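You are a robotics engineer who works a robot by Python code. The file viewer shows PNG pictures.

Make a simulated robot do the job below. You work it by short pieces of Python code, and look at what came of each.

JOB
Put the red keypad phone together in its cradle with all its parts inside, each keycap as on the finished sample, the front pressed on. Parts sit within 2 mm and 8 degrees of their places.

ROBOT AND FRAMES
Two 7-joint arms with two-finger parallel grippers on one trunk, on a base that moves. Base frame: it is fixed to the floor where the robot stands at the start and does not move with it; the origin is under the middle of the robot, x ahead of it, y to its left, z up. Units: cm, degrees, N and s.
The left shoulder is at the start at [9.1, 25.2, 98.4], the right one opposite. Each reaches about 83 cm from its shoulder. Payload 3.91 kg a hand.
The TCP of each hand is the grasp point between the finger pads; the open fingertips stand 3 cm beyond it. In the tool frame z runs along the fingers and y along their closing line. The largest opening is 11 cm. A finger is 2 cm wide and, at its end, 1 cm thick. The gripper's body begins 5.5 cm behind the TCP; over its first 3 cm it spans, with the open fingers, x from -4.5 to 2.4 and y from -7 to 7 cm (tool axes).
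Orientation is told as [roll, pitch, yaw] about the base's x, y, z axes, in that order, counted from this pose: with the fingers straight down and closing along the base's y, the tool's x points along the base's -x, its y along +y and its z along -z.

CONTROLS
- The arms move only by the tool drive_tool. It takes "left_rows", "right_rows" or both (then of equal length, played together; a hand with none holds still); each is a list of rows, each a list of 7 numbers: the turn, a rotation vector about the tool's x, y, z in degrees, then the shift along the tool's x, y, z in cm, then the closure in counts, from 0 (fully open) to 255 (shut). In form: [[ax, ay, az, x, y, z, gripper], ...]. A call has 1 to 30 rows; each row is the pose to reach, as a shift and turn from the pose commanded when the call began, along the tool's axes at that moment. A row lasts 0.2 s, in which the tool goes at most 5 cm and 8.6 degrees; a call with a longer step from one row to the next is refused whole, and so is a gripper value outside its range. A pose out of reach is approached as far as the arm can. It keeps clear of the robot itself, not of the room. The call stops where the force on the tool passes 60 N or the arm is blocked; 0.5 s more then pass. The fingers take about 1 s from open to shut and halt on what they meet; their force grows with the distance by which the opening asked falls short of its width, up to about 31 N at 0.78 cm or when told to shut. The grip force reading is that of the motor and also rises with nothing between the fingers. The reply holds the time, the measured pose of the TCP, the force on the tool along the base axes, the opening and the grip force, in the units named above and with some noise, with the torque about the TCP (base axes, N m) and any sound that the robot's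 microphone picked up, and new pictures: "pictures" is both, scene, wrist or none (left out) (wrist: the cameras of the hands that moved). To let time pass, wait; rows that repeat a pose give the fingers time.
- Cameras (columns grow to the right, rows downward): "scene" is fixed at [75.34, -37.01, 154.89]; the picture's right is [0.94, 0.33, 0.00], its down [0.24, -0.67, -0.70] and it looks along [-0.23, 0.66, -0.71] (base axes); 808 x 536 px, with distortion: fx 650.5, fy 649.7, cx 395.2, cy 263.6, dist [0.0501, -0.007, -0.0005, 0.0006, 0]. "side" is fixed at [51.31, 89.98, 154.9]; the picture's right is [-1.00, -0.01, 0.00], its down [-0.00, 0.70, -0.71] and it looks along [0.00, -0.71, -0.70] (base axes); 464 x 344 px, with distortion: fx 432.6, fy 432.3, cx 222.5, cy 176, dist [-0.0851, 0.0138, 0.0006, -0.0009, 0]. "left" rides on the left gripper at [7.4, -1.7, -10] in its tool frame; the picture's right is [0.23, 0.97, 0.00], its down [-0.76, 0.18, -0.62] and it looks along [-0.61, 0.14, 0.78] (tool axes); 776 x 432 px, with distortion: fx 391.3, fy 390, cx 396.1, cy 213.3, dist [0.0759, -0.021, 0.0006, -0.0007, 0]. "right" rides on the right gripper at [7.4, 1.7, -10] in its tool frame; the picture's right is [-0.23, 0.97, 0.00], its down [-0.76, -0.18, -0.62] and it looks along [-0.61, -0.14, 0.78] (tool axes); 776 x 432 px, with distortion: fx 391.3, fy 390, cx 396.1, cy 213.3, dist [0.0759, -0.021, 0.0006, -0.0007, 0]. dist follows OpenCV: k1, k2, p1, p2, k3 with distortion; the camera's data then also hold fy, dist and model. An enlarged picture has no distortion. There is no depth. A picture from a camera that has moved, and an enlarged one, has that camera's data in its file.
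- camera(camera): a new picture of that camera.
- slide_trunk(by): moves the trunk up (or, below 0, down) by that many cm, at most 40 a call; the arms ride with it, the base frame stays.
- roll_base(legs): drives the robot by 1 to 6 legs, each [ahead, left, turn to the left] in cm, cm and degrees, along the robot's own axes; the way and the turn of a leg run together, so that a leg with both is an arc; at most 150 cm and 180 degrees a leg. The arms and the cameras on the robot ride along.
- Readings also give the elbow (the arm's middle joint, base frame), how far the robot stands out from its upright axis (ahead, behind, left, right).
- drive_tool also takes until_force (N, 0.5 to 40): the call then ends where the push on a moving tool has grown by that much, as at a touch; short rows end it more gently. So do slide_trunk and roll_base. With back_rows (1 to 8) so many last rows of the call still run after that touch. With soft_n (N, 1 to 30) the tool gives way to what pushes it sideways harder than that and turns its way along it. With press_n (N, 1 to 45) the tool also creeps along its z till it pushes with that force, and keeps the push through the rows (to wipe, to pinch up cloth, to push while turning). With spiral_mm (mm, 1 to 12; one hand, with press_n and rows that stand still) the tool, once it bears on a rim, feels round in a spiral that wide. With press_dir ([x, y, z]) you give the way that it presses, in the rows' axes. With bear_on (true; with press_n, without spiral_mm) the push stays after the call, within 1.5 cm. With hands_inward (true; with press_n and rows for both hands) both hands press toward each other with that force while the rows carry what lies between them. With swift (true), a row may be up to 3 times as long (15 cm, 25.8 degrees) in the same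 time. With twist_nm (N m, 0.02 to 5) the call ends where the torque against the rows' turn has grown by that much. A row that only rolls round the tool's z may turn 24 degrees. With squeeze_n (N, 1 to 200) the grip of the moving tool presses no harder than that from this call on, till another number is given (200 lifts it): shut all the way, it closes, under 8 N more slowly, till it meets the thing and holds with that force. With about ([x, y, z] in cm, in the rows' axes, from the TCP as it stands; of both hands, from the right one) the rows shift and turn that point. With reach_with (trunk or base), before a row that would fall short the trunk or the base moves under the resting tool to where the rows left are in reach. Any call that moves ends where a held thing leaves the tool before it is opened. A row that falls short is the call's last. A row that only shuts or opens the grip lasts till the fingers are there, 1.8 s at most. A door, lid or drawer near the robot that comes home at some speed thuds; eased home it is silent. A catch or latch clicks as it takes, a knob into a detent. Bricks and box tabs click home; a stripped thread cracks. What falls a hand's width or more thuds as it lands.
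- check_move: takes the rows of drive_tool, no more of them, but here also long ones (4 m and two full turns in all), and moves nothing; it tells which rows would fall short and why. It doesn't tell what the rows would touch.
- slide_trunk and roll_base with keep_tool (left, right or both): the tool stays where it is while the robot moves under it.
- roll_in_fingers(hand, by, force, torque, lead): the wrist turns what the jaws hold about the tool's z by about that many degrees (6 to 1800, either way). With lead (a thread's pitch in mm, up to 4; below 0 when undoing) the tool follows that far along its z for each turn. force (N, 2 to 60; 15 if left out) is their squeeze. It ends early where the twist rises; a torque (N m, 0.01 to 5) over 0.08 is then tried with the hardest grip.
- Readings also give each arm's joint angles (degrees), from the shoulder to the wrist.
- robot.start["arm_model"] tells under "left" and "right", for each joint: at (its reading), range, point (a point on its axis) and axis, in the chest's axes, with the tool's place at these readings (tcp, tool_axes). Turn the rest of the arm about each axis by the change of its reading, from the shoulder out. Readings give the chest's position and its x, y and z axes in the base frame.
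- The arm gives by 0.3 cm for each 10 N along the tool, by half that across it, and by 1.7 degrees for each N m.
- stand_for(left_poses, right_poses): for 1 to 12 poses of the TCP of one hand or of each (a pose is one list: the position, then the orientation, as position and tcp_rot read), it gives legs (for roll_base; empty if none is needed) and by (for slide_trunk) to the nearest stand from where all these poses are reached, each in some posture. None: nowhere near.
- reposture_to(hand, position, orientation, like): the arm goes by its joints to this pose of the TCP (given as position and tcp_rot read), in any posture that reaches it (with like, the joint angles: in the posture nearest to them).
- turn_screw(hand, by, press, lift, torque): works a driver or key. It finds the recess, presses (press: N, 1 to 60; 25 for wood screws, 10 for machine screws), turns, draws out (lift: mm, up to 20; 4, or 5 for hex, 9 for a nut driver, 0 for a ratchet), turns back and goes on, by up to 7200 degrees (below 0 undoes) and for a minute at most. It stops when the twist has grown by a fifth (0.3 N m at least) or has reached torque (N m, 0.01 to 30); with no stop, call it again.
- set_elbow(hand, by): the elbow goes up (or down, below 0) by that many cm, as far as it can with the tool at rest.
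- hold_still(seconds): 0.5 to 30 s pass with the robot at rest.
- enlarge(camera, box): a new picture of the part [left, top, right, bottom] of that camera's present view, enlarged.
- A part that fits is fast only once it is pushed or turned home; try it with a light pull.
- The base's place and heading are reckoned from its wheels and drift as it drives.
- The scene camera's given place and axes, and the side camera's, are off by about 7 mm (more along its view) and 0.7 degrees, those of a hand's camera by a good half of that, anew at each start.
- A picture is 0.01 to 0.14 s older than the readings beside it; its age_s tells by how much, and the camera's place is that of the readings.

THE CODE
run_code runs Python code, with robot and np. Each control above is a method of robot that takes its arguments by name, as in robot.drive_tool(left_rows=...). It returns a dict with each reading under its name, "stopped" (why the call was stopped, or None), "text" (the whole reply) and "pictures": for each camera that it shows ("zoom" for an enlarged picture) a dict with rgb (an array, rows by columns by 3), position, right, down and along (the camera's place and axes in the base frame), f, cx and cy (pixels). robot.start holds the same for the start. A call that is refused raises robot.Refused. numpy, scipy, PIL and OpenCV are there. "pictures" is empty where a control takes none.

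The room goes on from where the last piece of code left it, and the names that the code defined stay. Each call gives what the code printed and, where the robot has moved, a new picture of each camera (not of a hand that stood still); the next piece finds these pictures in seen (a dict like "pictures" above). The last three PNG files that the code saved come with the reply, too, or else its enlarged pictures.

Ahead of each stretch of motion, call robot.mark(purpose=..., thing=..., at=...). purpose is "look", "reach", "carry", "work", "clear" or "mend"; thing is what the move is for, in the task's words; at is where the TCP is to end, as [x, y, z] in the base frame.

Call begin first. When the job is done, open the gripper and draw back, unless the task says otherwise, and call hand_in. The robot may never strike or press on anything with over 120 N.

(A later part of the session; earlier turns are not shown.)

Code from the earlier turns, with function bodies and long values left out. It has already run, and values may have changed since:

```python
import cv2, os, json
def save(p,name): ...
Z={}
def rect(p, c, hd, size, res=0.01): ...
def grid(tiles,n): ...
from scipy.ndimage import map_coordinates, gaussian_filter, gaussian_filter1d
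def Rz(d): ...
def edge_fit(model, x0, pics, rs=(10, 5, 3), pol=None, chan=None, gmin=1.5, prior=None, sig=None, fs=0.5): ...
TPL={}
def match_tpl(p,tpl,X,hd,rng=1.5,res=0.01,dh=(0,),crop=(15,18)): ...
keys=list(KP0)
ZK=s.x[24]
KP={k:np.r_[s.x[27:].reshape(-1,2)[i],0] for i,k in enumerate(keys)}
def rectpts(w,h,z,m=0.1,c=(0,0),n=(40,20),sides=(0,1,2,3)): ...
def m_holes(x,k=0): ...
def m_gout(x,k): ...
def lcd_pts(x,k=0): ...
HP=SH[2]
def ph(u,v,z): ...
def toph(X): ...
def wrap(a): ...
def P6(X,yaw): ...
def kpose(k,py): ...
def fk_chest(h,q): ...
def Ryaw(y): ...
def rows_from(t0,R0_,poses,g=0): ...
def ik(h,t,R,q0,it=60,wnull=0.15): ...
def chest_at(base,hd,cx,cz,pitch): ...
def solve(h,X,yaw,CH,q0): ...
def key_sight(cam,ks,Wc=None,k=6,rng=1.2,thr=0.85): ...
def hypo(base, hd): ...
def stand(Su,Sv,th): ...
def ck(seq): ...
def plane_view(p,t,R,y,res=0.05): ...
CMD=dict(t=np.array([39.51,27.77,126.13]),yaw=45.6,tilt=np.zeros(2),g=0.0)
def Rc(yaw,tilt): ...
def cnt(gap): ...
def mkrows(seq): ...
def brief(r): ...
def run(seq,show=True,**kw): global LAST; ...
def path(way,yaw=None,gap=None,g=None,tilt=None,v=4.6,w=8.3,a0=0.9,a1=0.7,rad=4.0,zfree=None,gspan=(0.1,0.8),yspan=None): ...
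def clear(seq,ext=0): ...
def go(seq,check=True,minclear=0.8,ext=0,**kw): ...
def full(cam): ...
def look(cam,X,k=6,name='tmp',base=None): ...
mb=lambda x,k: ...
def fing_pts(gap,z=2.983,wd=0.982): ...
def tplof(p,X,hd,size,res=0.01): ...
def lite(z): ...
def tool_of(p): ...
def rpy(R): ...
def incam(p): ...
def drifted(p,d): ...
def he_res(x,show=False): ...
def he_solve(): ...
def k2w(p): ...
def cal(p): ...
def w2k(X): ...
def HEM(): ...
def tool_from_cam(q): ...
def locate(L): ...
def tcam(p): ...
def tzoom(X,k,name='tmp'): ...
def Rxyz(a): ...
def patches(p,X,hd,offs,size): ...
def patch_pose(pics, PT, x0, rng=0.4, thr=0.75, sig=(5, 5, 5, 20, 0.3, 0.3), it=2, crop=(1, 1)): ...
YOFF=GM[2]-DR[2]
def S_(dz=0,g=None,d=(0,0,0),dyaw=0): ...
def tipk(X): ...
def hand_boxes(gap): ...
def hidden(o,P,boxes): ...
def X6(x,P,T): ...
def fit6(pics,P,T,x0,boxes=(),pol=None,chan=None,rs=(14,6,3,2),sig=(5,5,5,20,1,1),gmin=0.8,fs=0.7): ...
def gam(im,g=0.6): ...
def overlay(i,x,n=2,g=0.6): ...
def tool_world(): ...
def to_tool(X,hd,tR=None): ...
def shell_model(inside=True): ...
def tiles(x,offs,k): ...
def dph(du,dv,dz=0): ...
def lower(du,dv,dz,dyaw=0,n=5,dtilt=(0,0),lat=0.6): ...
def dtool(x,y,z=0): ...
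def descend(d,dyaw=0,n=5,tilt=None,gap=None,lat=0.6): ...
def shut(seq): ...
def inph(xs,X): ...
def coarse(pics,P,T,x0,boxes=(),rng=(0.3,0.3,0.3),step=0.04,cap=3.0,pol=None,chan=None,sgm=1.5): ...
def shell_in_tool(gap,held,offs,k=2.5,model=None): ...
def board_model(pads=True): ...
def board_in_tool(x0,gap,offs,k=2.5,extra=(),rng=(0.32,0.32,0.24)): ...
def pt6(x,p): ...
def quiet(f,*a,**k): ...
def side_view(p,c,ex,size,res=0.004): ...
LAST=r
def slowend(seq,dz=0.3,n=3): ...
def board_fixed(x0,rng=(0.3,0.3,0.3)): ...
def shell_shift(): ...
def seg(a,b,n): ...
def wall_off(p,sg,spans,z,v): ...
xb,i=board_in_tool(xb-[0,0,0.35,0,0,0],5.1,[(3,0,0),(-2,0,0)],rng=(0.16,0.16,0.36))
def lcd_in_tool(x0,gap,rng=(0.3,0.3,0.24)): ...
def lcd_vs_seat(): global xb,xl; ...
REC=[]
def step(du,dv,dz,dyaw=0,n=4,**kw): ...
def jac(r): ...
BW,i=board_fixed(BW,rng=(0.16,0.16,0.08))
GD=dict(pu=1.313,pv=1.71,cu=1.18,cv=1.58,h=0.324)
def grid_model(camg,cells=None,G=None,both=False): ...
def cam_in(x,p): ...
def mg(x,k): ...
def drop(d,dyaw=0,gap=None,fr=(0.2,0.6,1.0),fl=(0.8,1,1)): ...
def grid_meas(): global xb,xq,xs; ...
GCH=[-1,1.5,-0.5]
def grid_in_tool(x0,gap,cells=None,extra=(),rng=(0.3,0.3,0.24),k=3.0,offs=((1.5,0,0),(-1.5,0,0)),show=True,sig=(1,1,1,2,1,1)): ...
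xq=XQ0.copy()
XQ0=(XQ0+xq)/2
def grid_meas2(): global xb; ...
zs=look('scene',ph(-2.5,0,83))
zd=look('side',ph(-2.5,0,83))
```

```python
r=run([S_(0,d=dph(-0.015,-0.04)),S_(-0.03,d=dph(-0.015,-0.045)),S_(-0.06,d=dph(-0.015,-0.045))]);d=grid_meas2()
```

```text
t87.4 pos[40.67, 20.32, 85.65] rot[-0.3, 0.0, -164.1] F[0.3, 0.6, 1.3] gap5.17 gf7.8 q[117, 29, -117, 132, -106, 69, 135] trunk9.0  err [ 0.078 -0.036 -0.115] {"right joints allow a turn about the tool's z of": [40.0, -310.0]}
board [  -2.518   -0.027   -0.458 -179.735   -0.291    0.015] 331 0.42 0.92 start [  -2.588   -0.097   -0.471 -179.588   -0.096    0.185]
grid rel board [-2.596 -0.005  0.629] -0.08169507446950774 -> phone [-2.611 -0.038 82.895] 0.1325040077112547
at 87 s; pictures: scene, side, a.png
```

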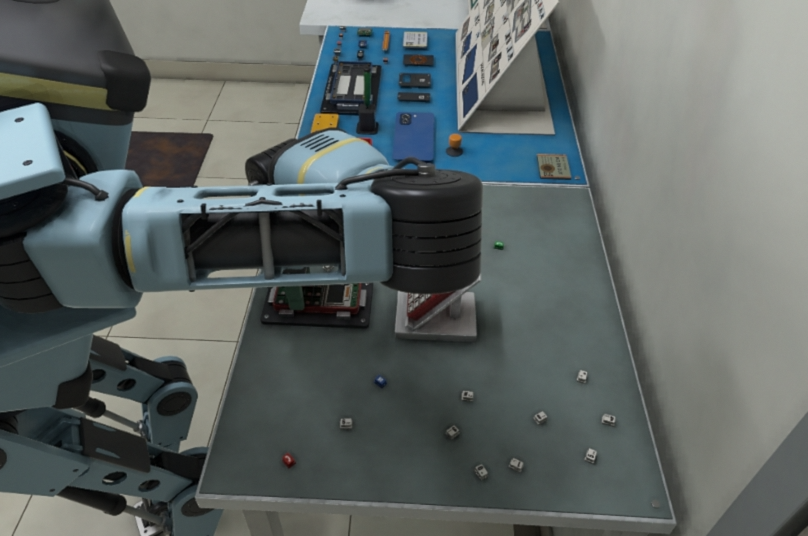

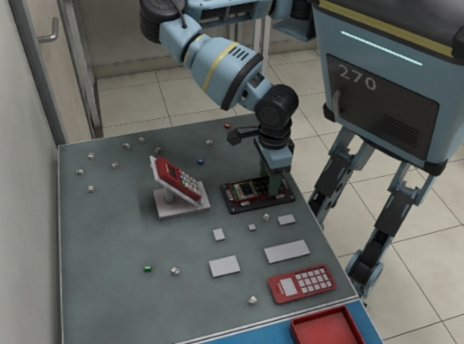

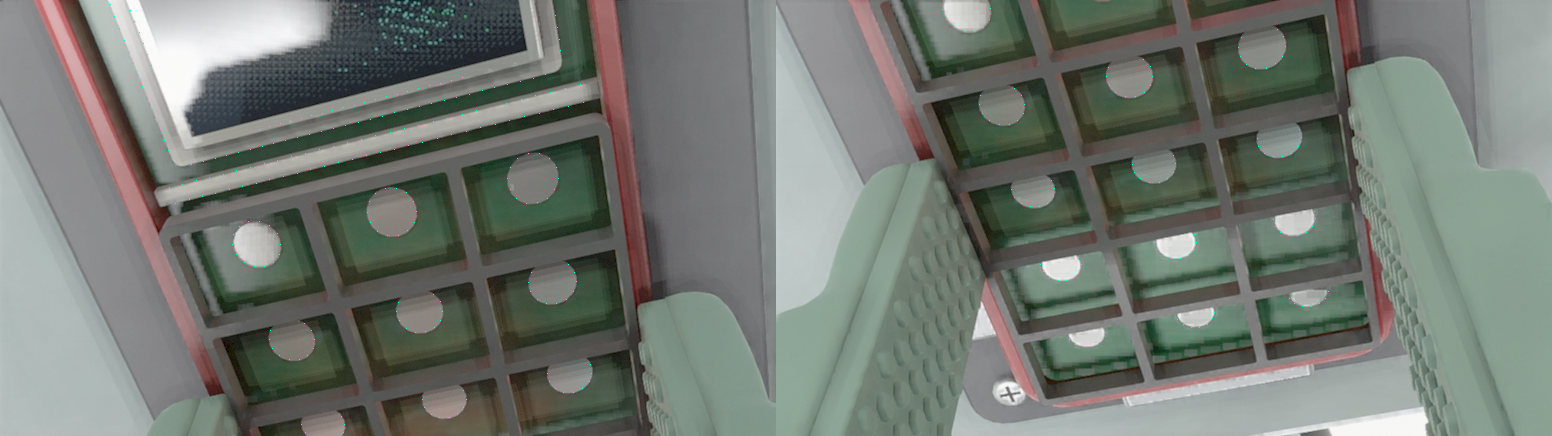

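```python
r=run([S_(0,d=dph(0.025,0.01))]);d=grid_meas2()
if -2.60<d[0]<-2.505:
    robot.mark(purpose='clear',thing='key frame',at=[float(a) for a in CMD['t']+[0,0,3]])
    r=run([S_(0,cnt(5.7))])
    xq,i=grid_in_tool(XQ0-[0,0,0.3,0,0,0],5.7,rng=(0.16,0.12,0.24));save(overlay(i,xq,2,0.5),'b.png')
    xb,i=board_in_tool(xb,5.7,[(0,0,0),(-3.5,0,0)],k=2.6,rng=(0.1,0.1,0.1))
    Rb=Rxyz([xb[4],xb[5],xb[3]]);d=Rb.T@(xq[:3]-xb[:3]);print('grid rel board',d,xq[3:]-xb[3:])
```

```text
t87.8 pos[40.71, 20.25, 85.64] rot[-0.2, 0.0, -164.1] F[-0.4, 0.0, -0.1] gap5.17 gf7.8 q[117, 29, -117, 132, -106, 69, 135] trunk9.0  err [ 0.097 -0.123 -0.125] {"right joints allow a turn about the tool's z of": [40.0, -310.0]}
board [  -2.441   -0.025   -0.45  -179.782   -0.16     0.045] 372 0.41 0.91 start [  -2.515    0.005   -0.435 -179.675   -0.062    0.233]
grid rel board [-2.518 -0.005  0.621] -0.03460621126572505 -> phone [-2.534 -0.037 82.887] 0.1795928709150374
t88.4 pos[40.73, 20.25, 85.64] rot[-0.2, 0.0, -164.1] F[-0.3, -0.6, -0.1] gap5.69 gf0.1 q[117, 29, -117, 132, -106, 69, 135] trunk9.0  err [ 0.117 -0.123 -0.125] {'left_mean force': [-0.14, -0.03, -0.01], 'right_mean force': [0.02, -0.2, 0.08], "right joints allow a turn about the tool's z of": [40.0, -310.0]}
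grid [   0.083   -0.02    -0.095 -179.528   -0.219    0.017] 439 435 0.31 0.85
board [  -2.421   -0.029   -0.454 -179.717   -0.262    0.394] 414 0.37 0.84 start [  -2.441   -0.025   -0.45  -179.782   -0.16     0.045]
grid rel board [-2.507  0.002  0.342] [ 0.189  0.043 -0.376]
at 88 s; pictures: scene, right, side, a.png, b.png
```

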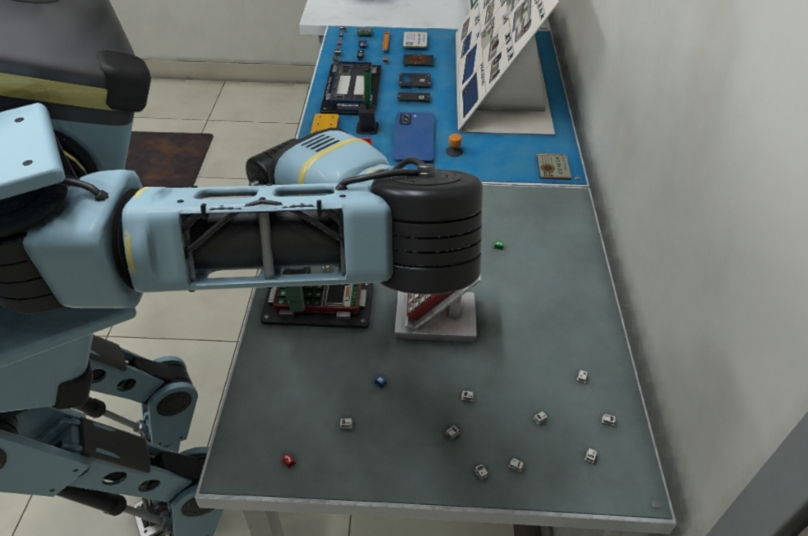

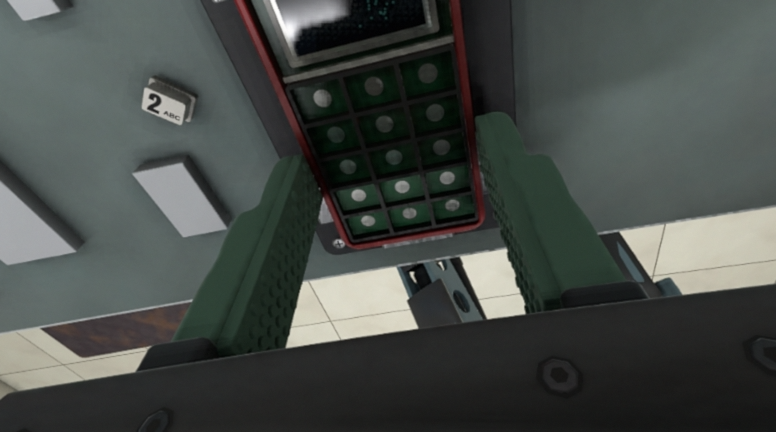

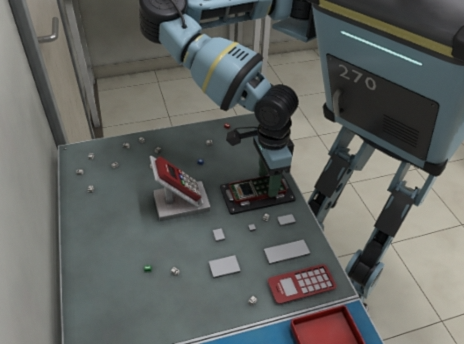

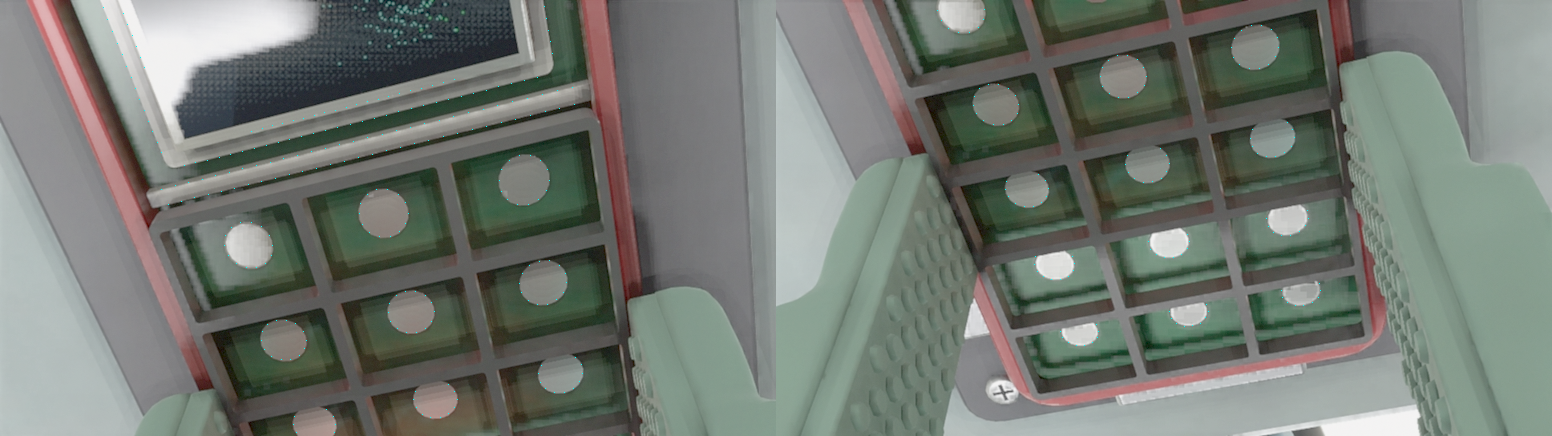

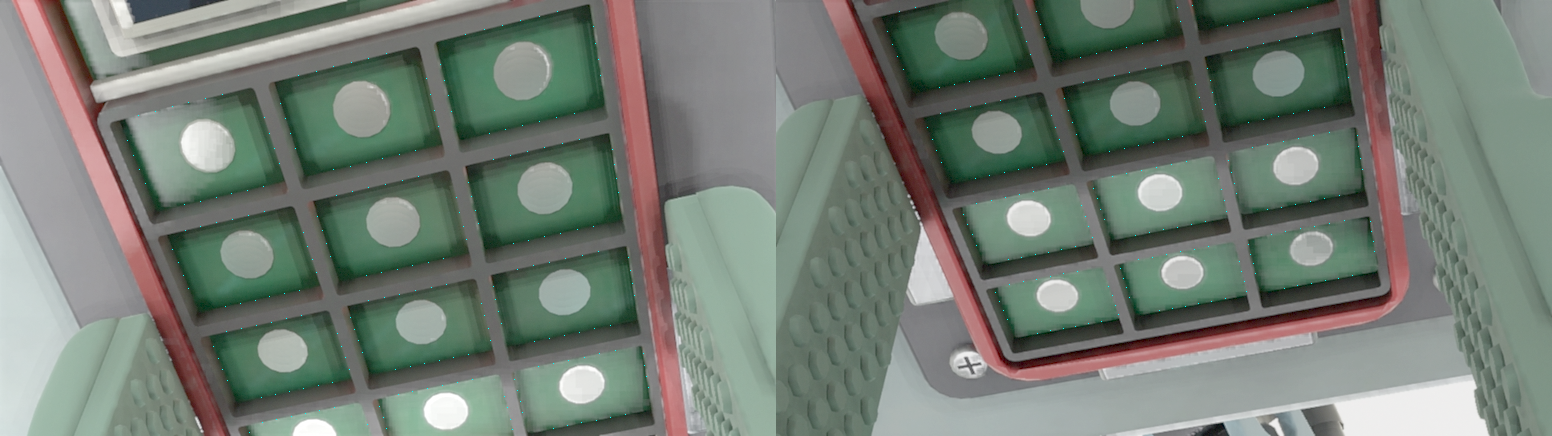

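```python
GX=-0.2  # key centre in the fingers, along the key's length
def key_hover(k,h=1.3):
    y=KYAW[k]
    return tipk(np.r_[KP[k][:2],ZK+h]-Rz(y)@[GX,0,0])+dph(-0.1,0.1),y+YOFF
KYAW={k:(KP[k][2]+220)%360-220 for k in keys};print({k:round(v) for k,v in KYAW.items()})
hov,y=key_hover('green')
seq=path([CMD['t']+[0,0,4.5],tipk(ph(10,10,87)),hov+[0,0,4.5],hov],yaw=y,gap=2.0,rad=4,a1=0.6,gspan=(0.2,0.7),yspan=(2,3))
print(len(seq),clear(seq))
robot.mark(purpose='reach',thing='green keycap',at=[float(a) for a in hov-[0,0,1.4]])
r=go(seq)
x0=to_tool(np.r_[KP['green'][:2],ZK],KP['green'][2]);zk=tcam(tzoom(x0[:3],6,'r_key'));print(x0)
zs=look('scene',ph(-2.5,0,82.6));zd=look('side',ph(-2.5,0,82.6))
save(grid([gam(zk['rgb']),gam(zs['rgb'])],2),'a.png')
```

```text
{'red': -29, 'ok': -201, '#': 13, '0': -43, '1': -188, '8': 49, '5': 83, '4': -179, '*': -91, 'green': -175, '3': -35, '7': -130, '2': -115, '6': 22, '9': -123}
15 4.08
t91.7 pos[65.96, 42.18, 85.34] rot[-0.1, -0.3, -175.2] F[-0.2, -0.7, -0.8] gap2.19 gf0.1 q[108, 10, -106, 44, -82, 74, 75] trunk9.0  err [0.117 0.131 0.001] {"right joints allow a turn about the tool's z of": [100.0, -240.0]}
[-0.352  0.138 -1.298  0.087  0.062  0.254]
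at 92 s; pictures: scene, right, side, a.png
```

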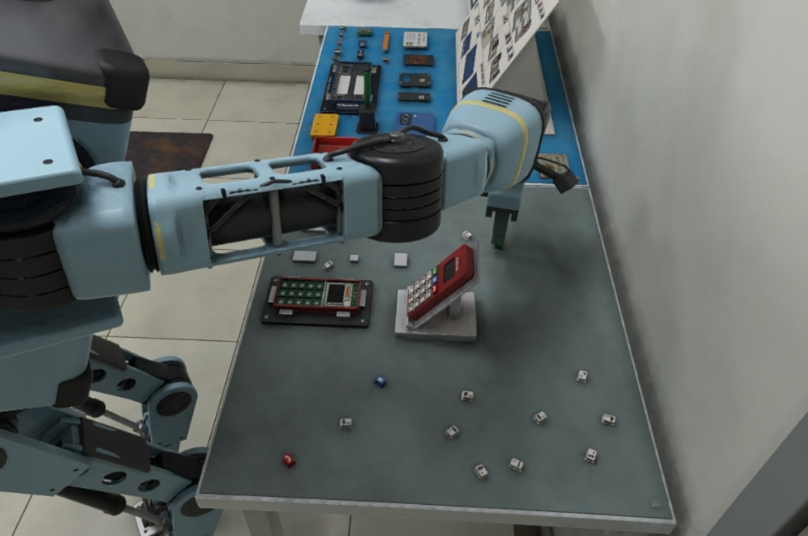

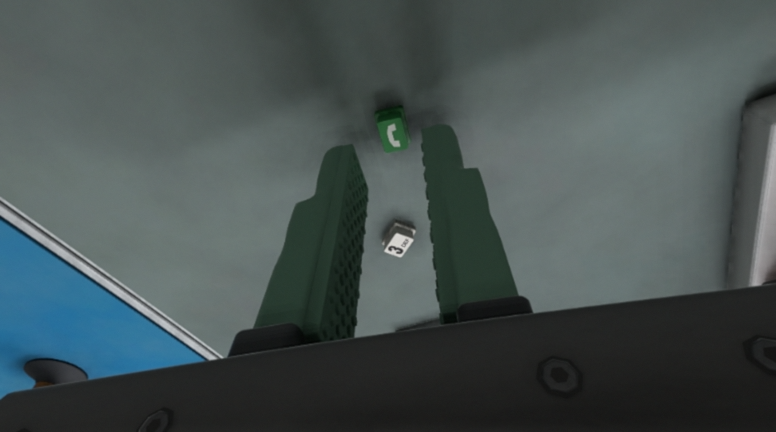

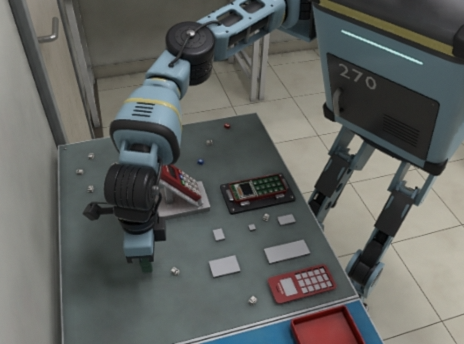

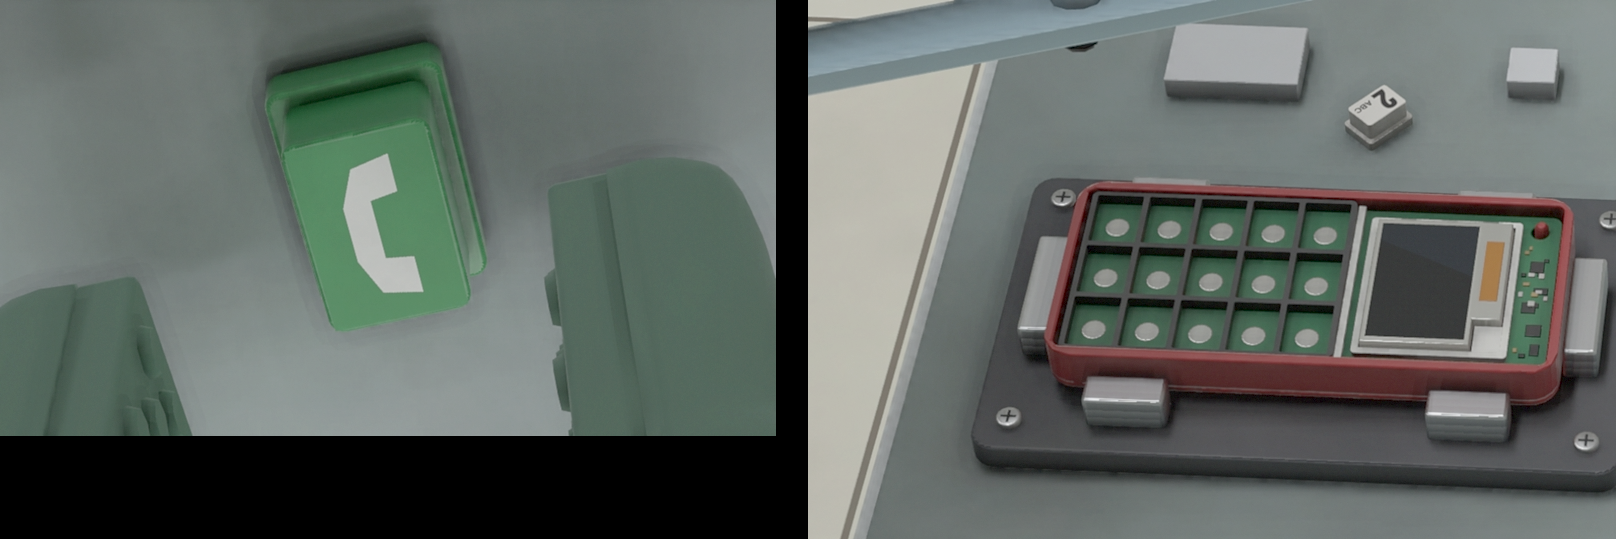

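```python
def grid_fixed(x0,cells=None):
    pics=[cal(look(c,x0[:3])) for c in('scene','side')];ms=[grid_model(cam_in(x0,p),cells) for p in pics]
    x,i=edge_fit(lambda x,k:X6(x,*ms[k]),x0,pics,rs=(3,2,2),pol=1,chan=GCH,gmin=2,sig=(1,1,1,1,.05,.05),fs=0.4);print('grid fixed',toph(x[:3]),x[3]-HP,i['n'],i['N'],round(i['med'],2));return x
GW=grid_fixed(np.r_[ph(-2.52,-0.02,82.6),HP+0.3,0,0]);BW,i=board_fixed(BW,rng=(0.08,0.08,0.08))
KW,KH=1.306,0.908
def key_tpl(zk,k,x0,rng=0.5):
    s_,Y,h=match_tpl(zk,TPL[k],x0[:3],x0[3],rng=rng,dh=np.arange(-3,3.1,1),crop=(20,20));return s_,np.r_[Y,h,x0[4:]]
s_,x1=key_tpl(zk,'green',x0);print(s_,x1)
sc=[]
for dz in np.arange(-0.3,0.31,0.1):
    o=np.asarray(zk['position']);X=o+(x1[:3]-o)*(x1[2]+dz-o[2])/(x1[2]-o[2]);sc.append(match_tpl(zk,TPL['green'],X,x1[3],rng=0.1,crop=(10,10))[0])
print(np.array(sc))
KT=rectpts(KW,KH,0,0.15,n=(30,20))
x,i=fit6([zk],*KT,x1,rs=(5,3,2),sig=(1,1,1,3,0.01,0.01));print(x,i['med'],i['inl'])
z3=tcam(tzoom(to_tool(np.r_[KP['3'][:2],ZK],0)[:3],6));x3=to_tool(np.r_[KP['3'][:2],ZK],KP['3'][2]);s_,x3=key_tpl(z3,'3',x3);print(s_,x3,np.linalg.norm(x3[:2]-x1[:2]),np.linalg.norm(KP['3'][:2]-KP['green'][:2]))
x3,i3=fit6([z3],*KT,x3,rs=(5,3,2),sig=(1,1,1,3,0.01,0.01));print(x3,i3['med'],i3['inl'])
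save(grid([overlay(i,x,1),overlay(i3,x3,1),side_view(zk,x1[:3]+[-0.75,0,-0.5],[0,1,0],(1.8,1.6))],3),'a.png')
```

```text
grid fixed [-2.52  -0.041 82.631] 0.38705235917718994 606 600 0.16
fixed cams [-0.016 -0.033 82.262] [ 0.143  0.148 -0.054] 930 0.26 0.93
0.9778005 [-0.275  0.059 -1.298  0.614  0.062  0.254]
[0.94  0.938 0.935 0.931 0.926 0.92  0.913]
[-0.174  0.023 -1.5    0.337  0.062  0.256] 0.15134723652975096 1.0
0.9651721 [  5.189  -0.991  -1.324 140.03    0.115  -0.235] 5.5636917635725105 5.573129153313532
[  5.255  -1.017  -1.407 140.816   0.117  -0.23 ] 0.4784390747557705 0.9622641509433962
at 92 s; pictures: none, as the robot has not moved
```

View /workdir/runs/start0/a.png

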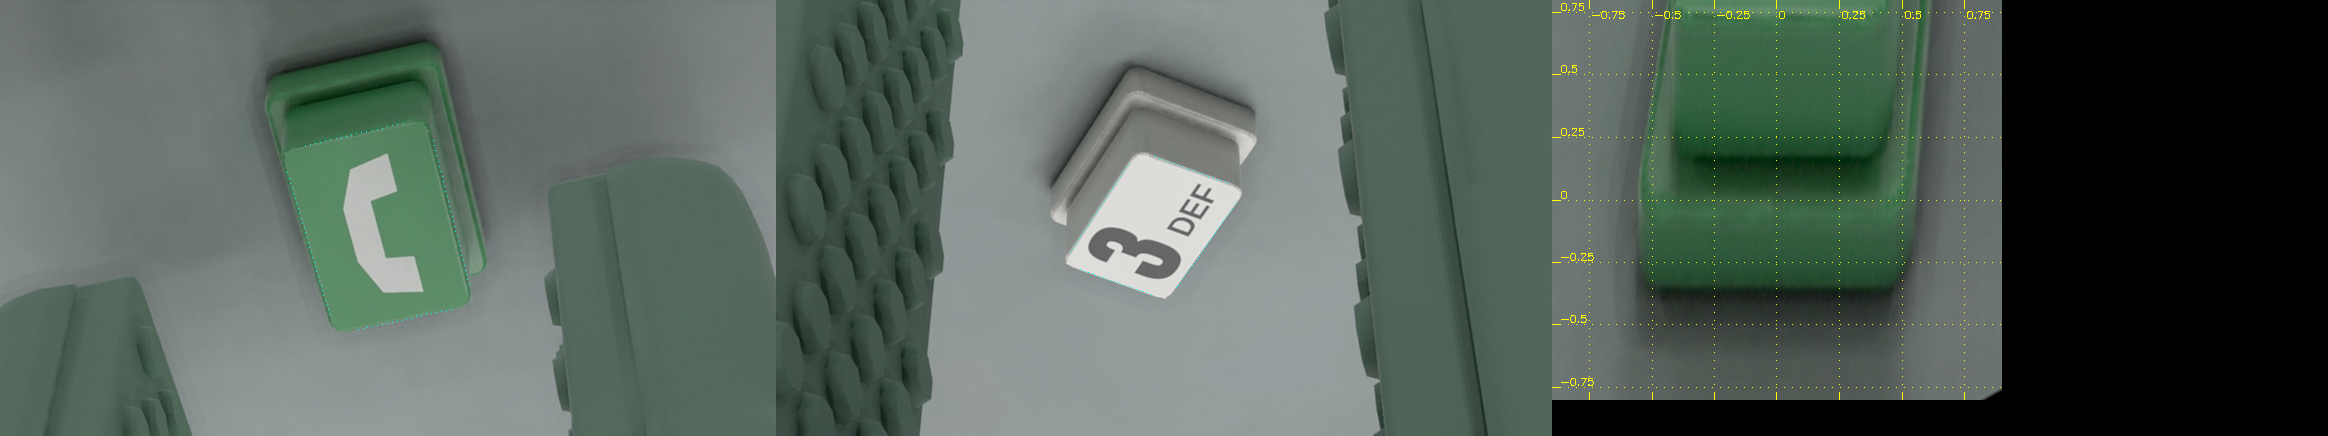

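```python
def learn(zk,x,res=0.004):
    im=rect(zk,x[:3],x[3],(1.4,1.0),res).astype(np.float32)[...,0]
    im=cv2.GaussianBlur(im,(0,0),1.5);gy,gx=np.gradient(im);m=np.hypot(gx,gy);h,w=im.shape
    yy,xx=np.mgrid[:h,:w];X=(xx-(w-1)/2)*res;Y=-(yy-(h-1)/2)*res
    ins=(np.abs(X)<0.6)&(np.abs(Y)<0.41);sel=ins&(m>0.45*np.percentile(m[ins],99.5))
    ys,xs_=np.nonzero(sel);nx,ny=gx[sel]/m[sel],gy[sel]/m[sel]
    a=map_coordinates(m,[ys-ny,xs_-nx],order=1);c=map_coordinates(m,[ys+ny,xs_+nx],order=1);b=m[sel];k=(b>=a)&(b>c)
    o=0.5*(a-c)[k]/(a-2*b+c)[k];px=xs_[k]+o*nx[k];py=ys[k]+o*ny[k];nx,ny=nx[k],-ny[k]
    P_=np.c_[(px-(w-1)/2)*res,-(py-(h-1)/2)*res,np.zeros(k.sum())];T_=np.c_[ny,-nx,np.zeros(k.sum())]
    j=np.random.RandomState(0).permutation(len(P_))[:350];return P_[j],T_[j]
def along_ray(p,x,z):
    o=np.asarray(p['position']);y=np.array(x,float);y[:3]=o+(y[:3]-o)*(z-o[2])/(y[2]-o[2]);return y
KM={};KS={}
def key_at_hover(k,h=1.3):
    x0=to_tool(np.r_[KP[k][:2],ZK],KP[k][2]);zk=tcam(tzoom(x0[:3],6,'r_key'))
    s_,x1=key_tpl(zk,k,x0)
    sz=(1.289,0.896) if k in('green','red','ok') else (1.298,0.902)
    x,i=fit6([zk],*rectpts(*sz,0,0.15,n=(30,20)),x1,hand_boxes(LAST['right_finger_gap']),rs=(4,3,2),sig=(1,1,1,3,0.01,0.01))
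    ok=i['inl']>0.85 and abs(x[2]+h)<0.2
    z=np.average([x[2],-h,x0[2]],weights=[1.0*ok,1,0.5])
    xx=along_ray(zk,x if ok else x1,z);xt=along_ray(zk,x1,z)
    print(k,'tpl',round(float(s_),3),xt[:4],'edges',xx[:4],'z size/cmd/read',round(x[2],3),-h,round(x0[2],3),'inl',round(i['inl'],2))
    assert s_>0.85 and np.linalg.norm(xx[:2]-xt[:2])<0.04
    xx[4:]=0;KM[k]=learn(zk,xx);return xx
def key_in_hand(k,x0,rng=(0.24,0.12,0.16),show=True):
    zk=tcam(tzoom([GX,0,0],6,'r_key2'));bx=hand_boxes(LAST['right_finger_gap']+0.04)
    x1=coarse([zk],*KM[k],x0,bx,rng=rng,step=0.02,pol=1,chan=[1,0,0],cap=6)
    x,i=fit6([zk],*KM[k],x1,bx,pol=1,chan=[1,0,0],rs=(4,3,2),sig=(1,1,1,5,5,5),gmin=2)
    if show:print('in hand',x,i['n'],round(i['med'],2),round(i['inl'],2))
    return x,i
def pick(k,xk,top):
    yw=wrap(xk[3]);d=xk[:3]-Rz(yw)@[GX,0,0]
    seq=drop(dtool(d[0],d[1],d[2]-top),yw,1.6,fr=(0.15,0.5,0.85,1.0),fl=(0.7,1,1,1))
    robot.mark(purpose='reach',thing=KN[k],at=[float(a) for a in seq[-1][0]])
    r=run(shut(seq),squeeze_n=10)
    return key_in_hand(k,np.array([GX,0,top,0,0,0]))
KN={k:f'keycap {k}' for k in keys}
xk=key_at_hover('green')
xk,i=pick('green',xk,0.2);save(overlay(i,xk,1),'k1.png')
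```

```text
green tpl 0.978 [-0.268  0.058 -1.311  0.632] edges [-0.269  0.047 -1.311  0.348] z size/cmd/read -1.329 -1.3 -1.298 inl 0.99
t93.8 pos[65.99, 42.2, 83.77] rot[-0.1, -0.3, -174.6] F[0.2, -0.3, -0.6] gap0.85 gf16.0 q[107, 9, -106, 42, -82, 73, 73] trunk9.0  err [ 0.074  0.193 -0.058] {'left_mean force': [-0.06, 0.15, 0.08], 'right_mean force': [-0.1, 0.14, 0.05], "right joints allow a turn about the tool's z of": [100.0, -240.0]}
in hand [-0.122 -0.002  0.244  0.298  0.44  -0.231] 316 0.04 1.0
at 94 s; pictures: scene, right, side, k1.png
```

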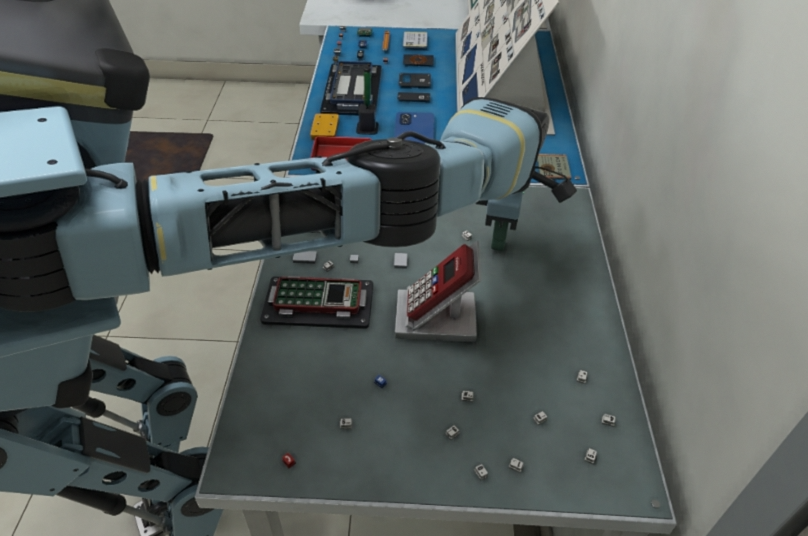

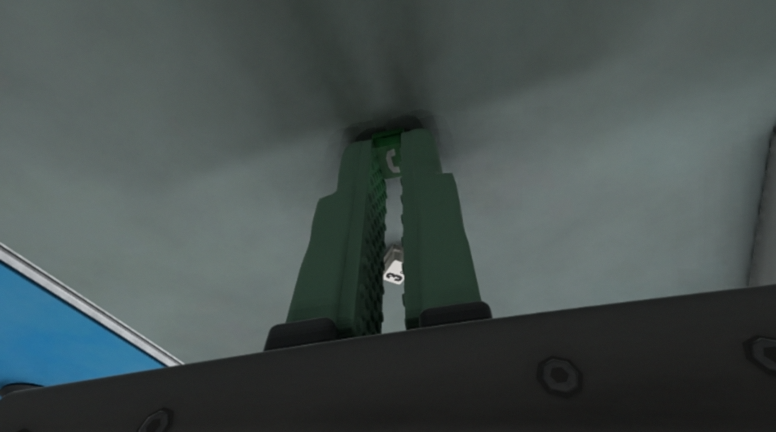

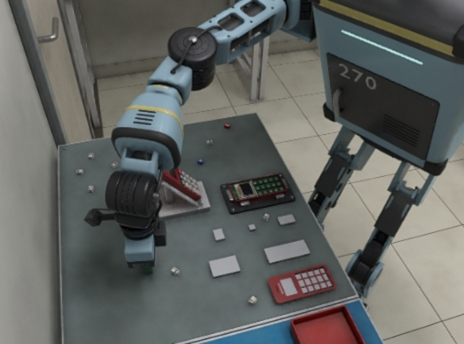

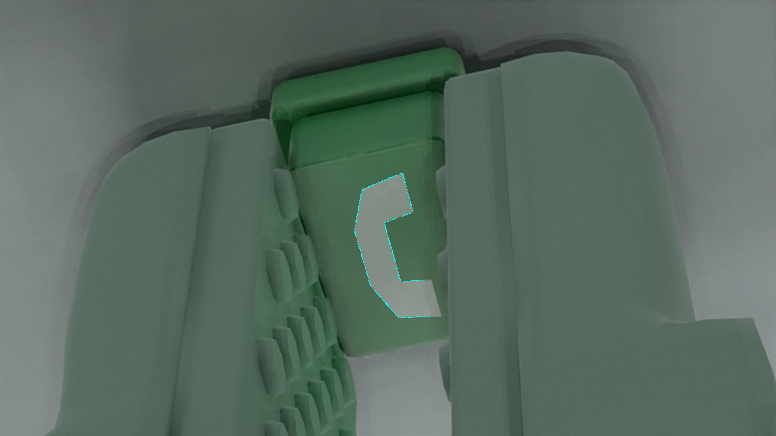

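```python
CELL={'green':(2,1),'ok':(2,0),'red':(2,-1),'1':(1,1),'2':(1,0),'3':(1,-1),'4':(0,1),'5':(0,0),'6':(0,-1),'7':(-1,1),'8':(-1,0),'9':(-1,-1),'*':(-2,1),'0':(-2,0),'#':(-2,-1)}
PLACED=[];KHT=0.88;GD['h']=0.34
def cellpos(k): a,b=CELL[k];return np.array([a*1.313,b*1.71,0])
OFFK=np.array([-0.11,0.09,0.0])
def place_hover(k,xk,hb=0.55,flip=False):
    y=GW[3]-90-xk[3]
    X=GW[:3]+Rz(GW[3])@cellpos(k)+[0,0,hb+KHT]-Rz(y)@xk[:3]
    return tipk(X)+dph(*OFFK),y+YOFF-0.05
def keyboxes(xg_,ks):
    B=[]
    for k in ks:
        c=pt6(xg_,cellpos(k));e=np.abs(Rz(xg_[3])@[0.52,0.72,0]);B.append(((c[0]-e[0],c[1]-e[1],c[2]-0.3),(c[0]+e[0],c[1]+e[1],c[2]+0.58)))
    return B
def cell_meas(k,xk,x0=None,rng=(0.3,0.3,0.24),show=True):
    x0=to_tool(GW[:3],GW[3]) if x0 is None else x0
    held=[((xk[0]-0.78,-0.57,xk[2]-0.92),(xk[0]+0.78,0.57,xk[2]+0.02))]
    cells=[CELL[j] for j in keys if j not in PLACED]
    xg_,i=grid_in_tool(x0,0.87,cells,held+keyboxes(x0,PLACED),rng=rng,k=3.0,offs=((1.6,0.3,0),(-1.6,0.3,0)),sig=(1,1,1,0.5,0.15,0.15),show=show)
    return xg_,i
def rel(k,xk,xg_):
    b=pt6(xk,[0,0,-0.75]);d=Rxyz([xg_[4],xg_[5],xg_[3]]).T@(b-xg_[:3])-cellpos(k);d[2]-=KHT-0.75
    return np.r_[d,wrap(xk[3]+90-xg_[3])]
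k='green';hov,y=place_hover(k,xk)
seq=path([CMD['t']+[0,0,6],tipk(ph(11,10,87.5)),hov+[0,0,3.5],hov],yaw=y,rad=4,a1=0.4,yspan=(3,3))
print(len(seq),clear(seq))
robot.mark(purpose='carry',thing=KN[k],at=[float(a) for a in hov-[0,0,0.85]])
r=go(seq)
xk,i=key_in_hand(k,xk,rng=(0.06,0.06,0.06));im=overlay(i,xk,1)
xg_,i=cell_meas(k,xk);d=rel(k,xk,xg_);print('REL',d)
save(grid([im,overlay(i,xg_,2,0.5)],1),'k2.png')
```

```text
19 4.24
t97.9 pos[42.82, 22.57, 86.75] rot[0.1, 0.1, -74.2] F[-0.6, -0.2, -0.4] gap0.85 gf16.3 q[117, 30, -115, 127, -102, 70, 38] trunk9.0  err [ 0.145 -0.102 -0.031] {"right joints allow a turn about the tool's z of": [140.0, -210.0]}
in hand [-0.128 -0.001  0.251  0.286  0.479 -0.206] 317 0.03 1.0
grid [ 1.605 -2.728 -1.112 90.51  -0.29   0.209] 238 232 0.12 0.97
REL [ 0.12  -0.007  0.502 -0.224]
at 98 s; pictures: scene, right, side, k2.png
```

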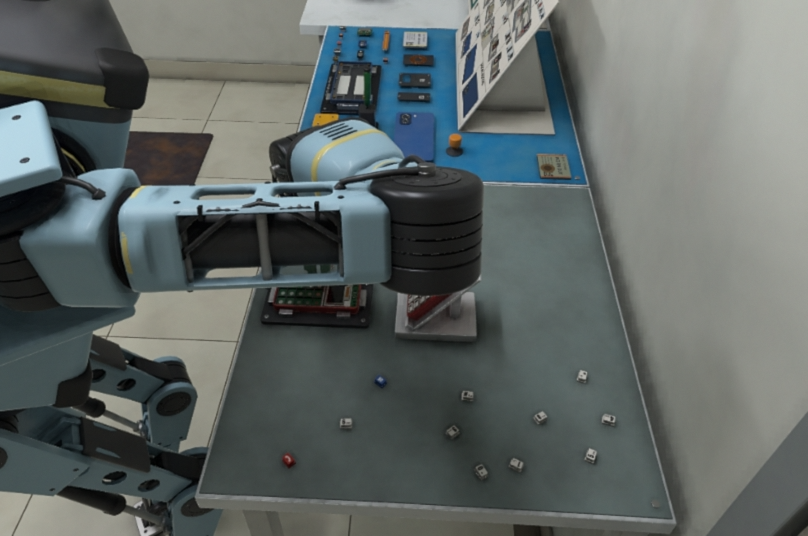

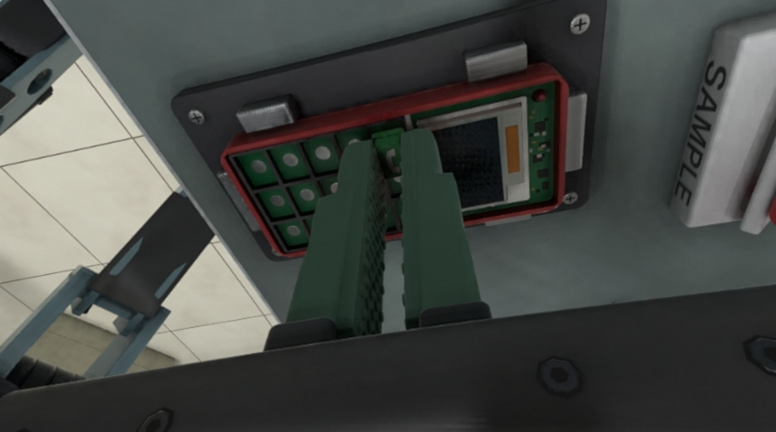

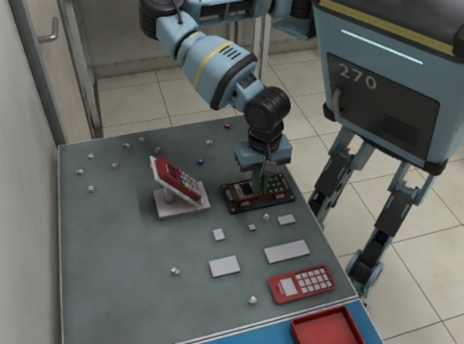

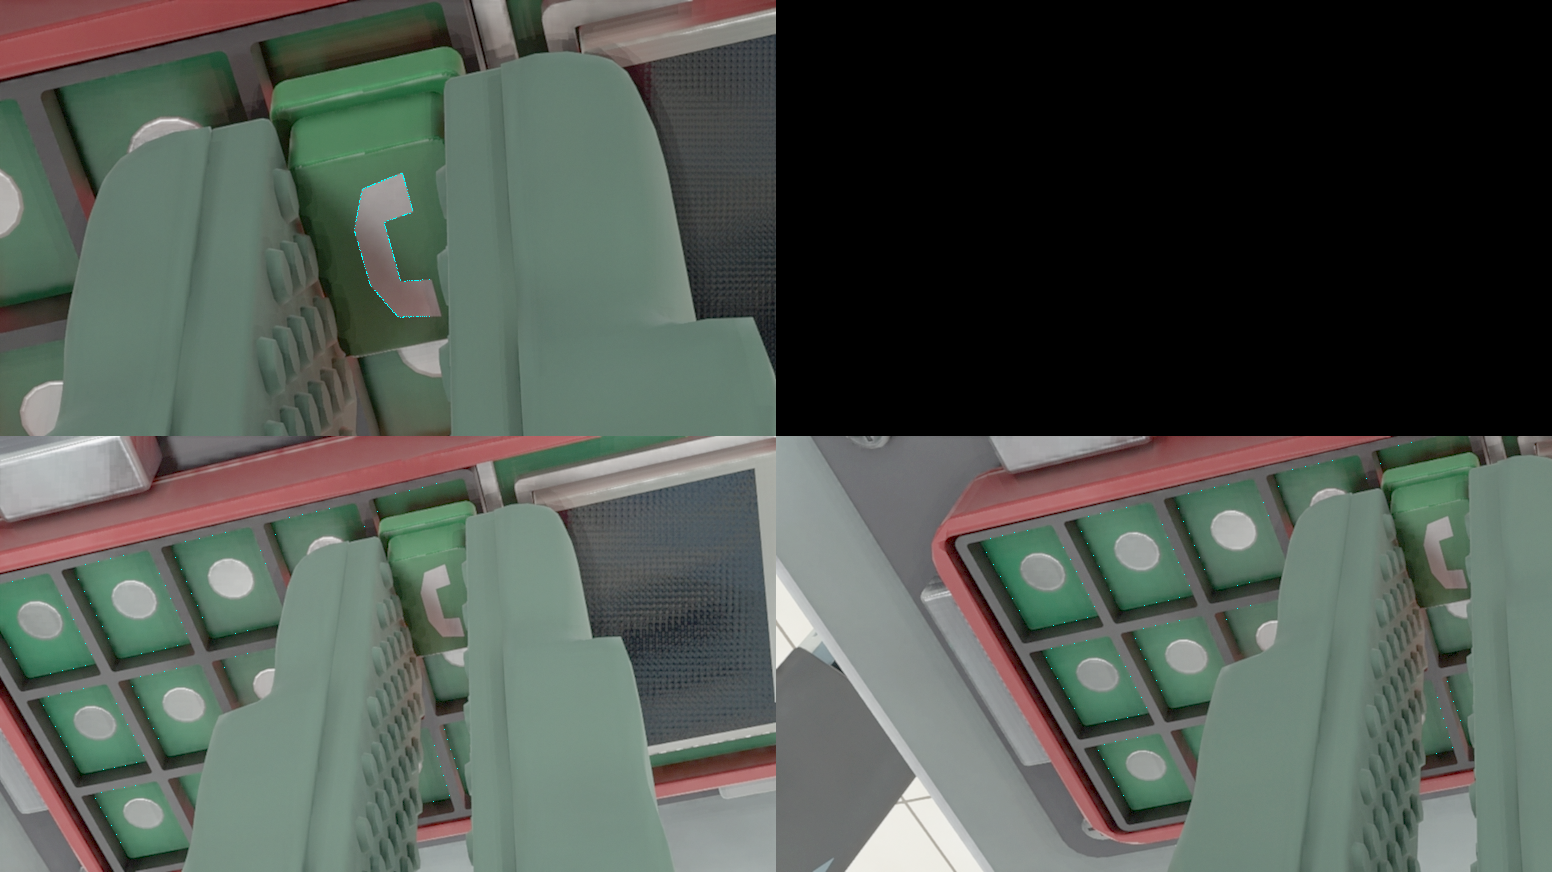

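```python
def kstep(du,dv,dz,dyaw=0,n=3):
    global xk,xg_,d
    d0=d.copy();r=step(du,dv,dz,dyaw,n=n,show=False)
    xk,i1=key_in_hand(k,xk,rng=(0.06,0.06,0.1),show=False)
    x0=xg_.copy();x0[:3]-=Rz(-CMD['yaw'])@dph(du,dv,dz)
    xg_,i=cell_meas(k,xk,x0,rng=(0.16,0.16,0.12),show=False);d=rel(k,xk,xg_)
    REC.append((k,du,dv,dz,dyaw,d0,d.copy(),r['right_ft_force']))
    print('cmd',np.array([du,dv,dz,dyaw]),'REL',d,'F',Rz(-HP)@r['right_ft_force'],'key',xk,round(i1['inl'],2),'grid',i['n'],round(i['inl'],2),xg_[4:])
    save(gam(Z['r_key2']['rgb']),'k3.png')
    return d
kstep(-0.10,0.0,-0.42,0.1);
```

```text
cmd [-0.1   0.   -0.42  0.1 ] REL [-0.009  0.051  0.124 -0.241] F [1.36  0.024 0.2  ] key [-0.129 -0.001  0.252  0.281  0.478 -0.188] 1.0 grid 206 1.0 [-0.276  0.2  ]
at 99 s; pictures: scene, right, side, k3.png
```

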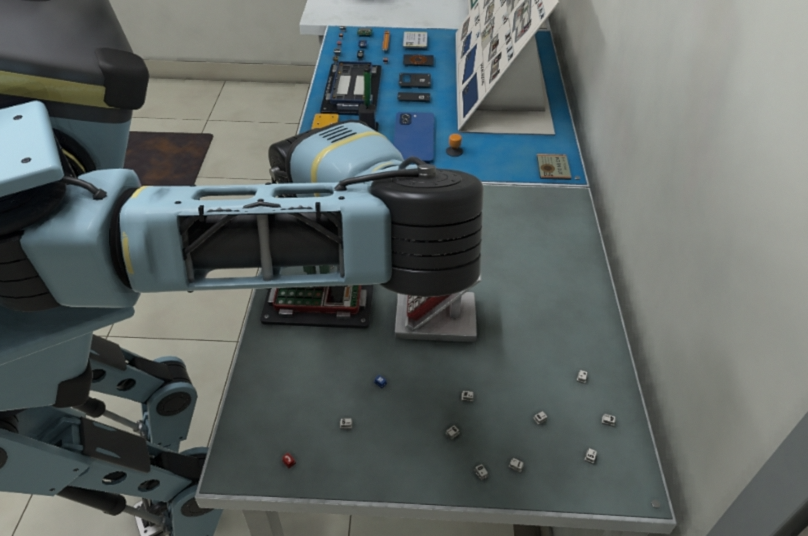

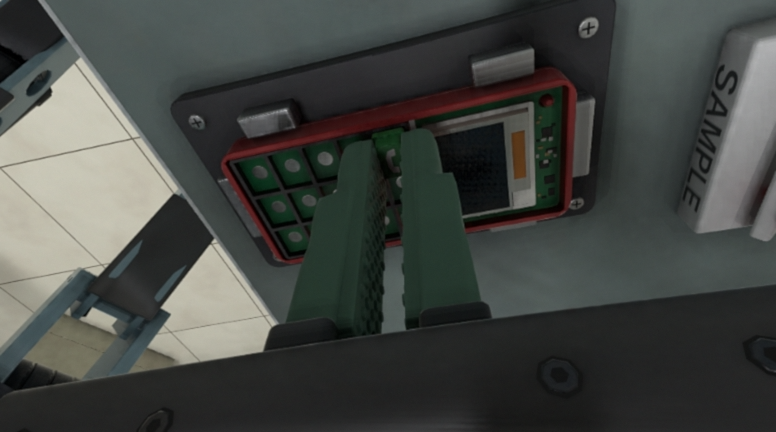

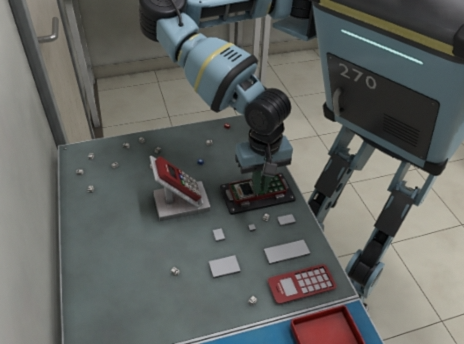

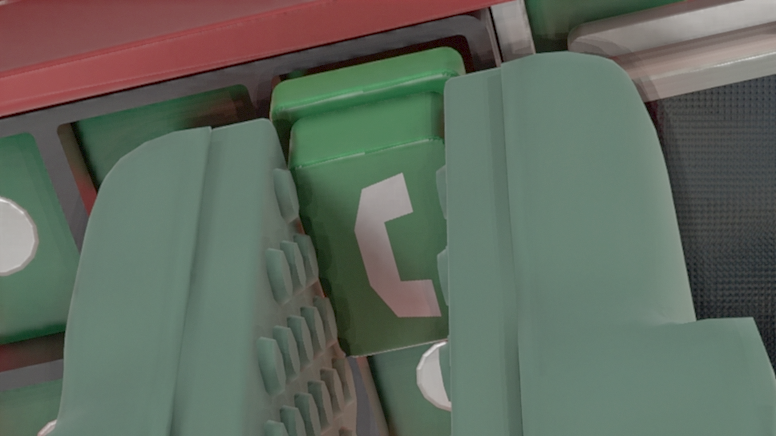

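```python
kstep(0.0,-0.035,-0.27,0.0);
```

```text
cmd [ 0.    -0.035 -0.27   0.   ] REL [-0.027  0.025 -0.102 -0.331] F [ 0.466 -0.551  0.3  ] key [-0.129 -0.001  0.252  0.295  0.451 -0.199] 1.0 grid 209 0.98 [-0.244  0.196]
at 100 s; pictures: scene, side, k3.png
```

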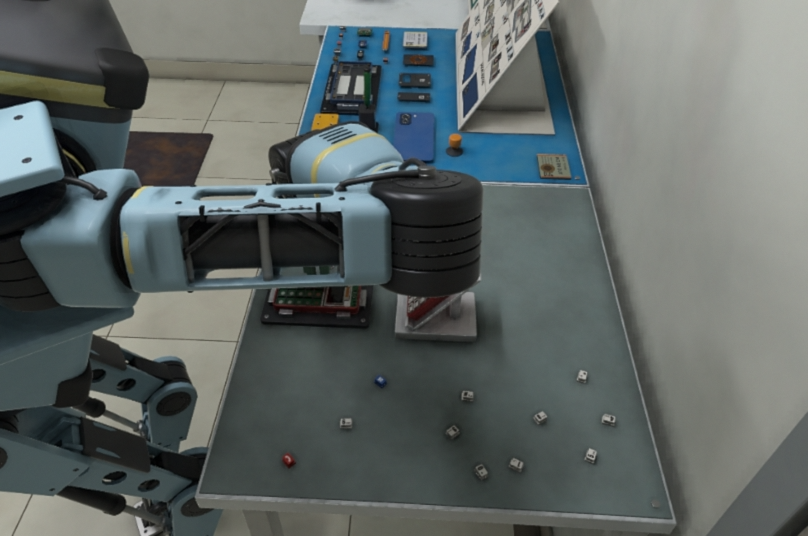

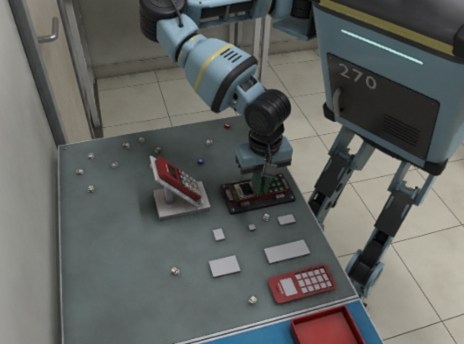

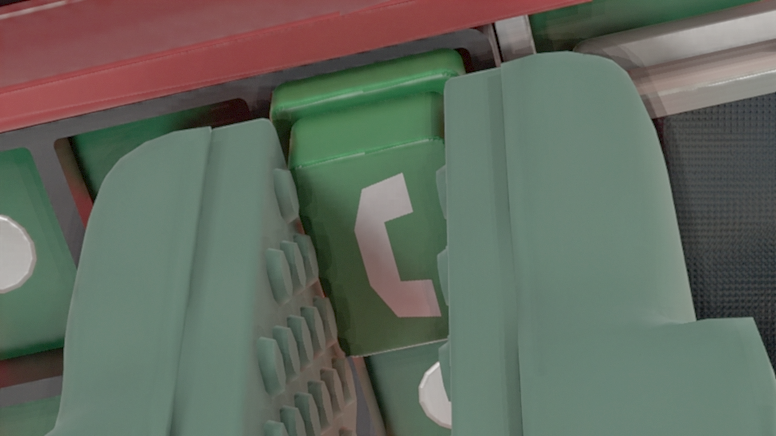

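View /workdir/runs/start0/k3.png

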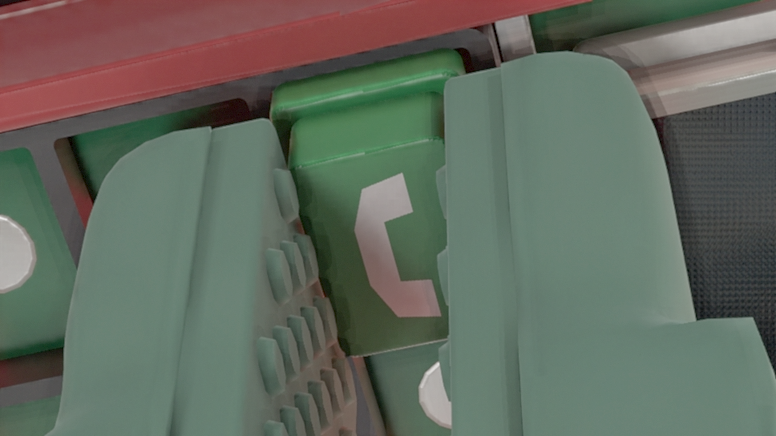

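```python
import inspect
kstep(0.0,-0.01,-0.2,0,n=2)
```

```text
cmd [ 0.   -0.01 -0.2   0.  ] REL [-0.03  -0.02  -0.298  0.253] F [-0.055 -0.192 -0.8  ] key [-0.131 -0.     0.255  0.293  0.473 -0.16 ] 1.0 grid 205 0.96 [-0.24   0.154]
at 100 s; pictures: scene, side, k3.png
```

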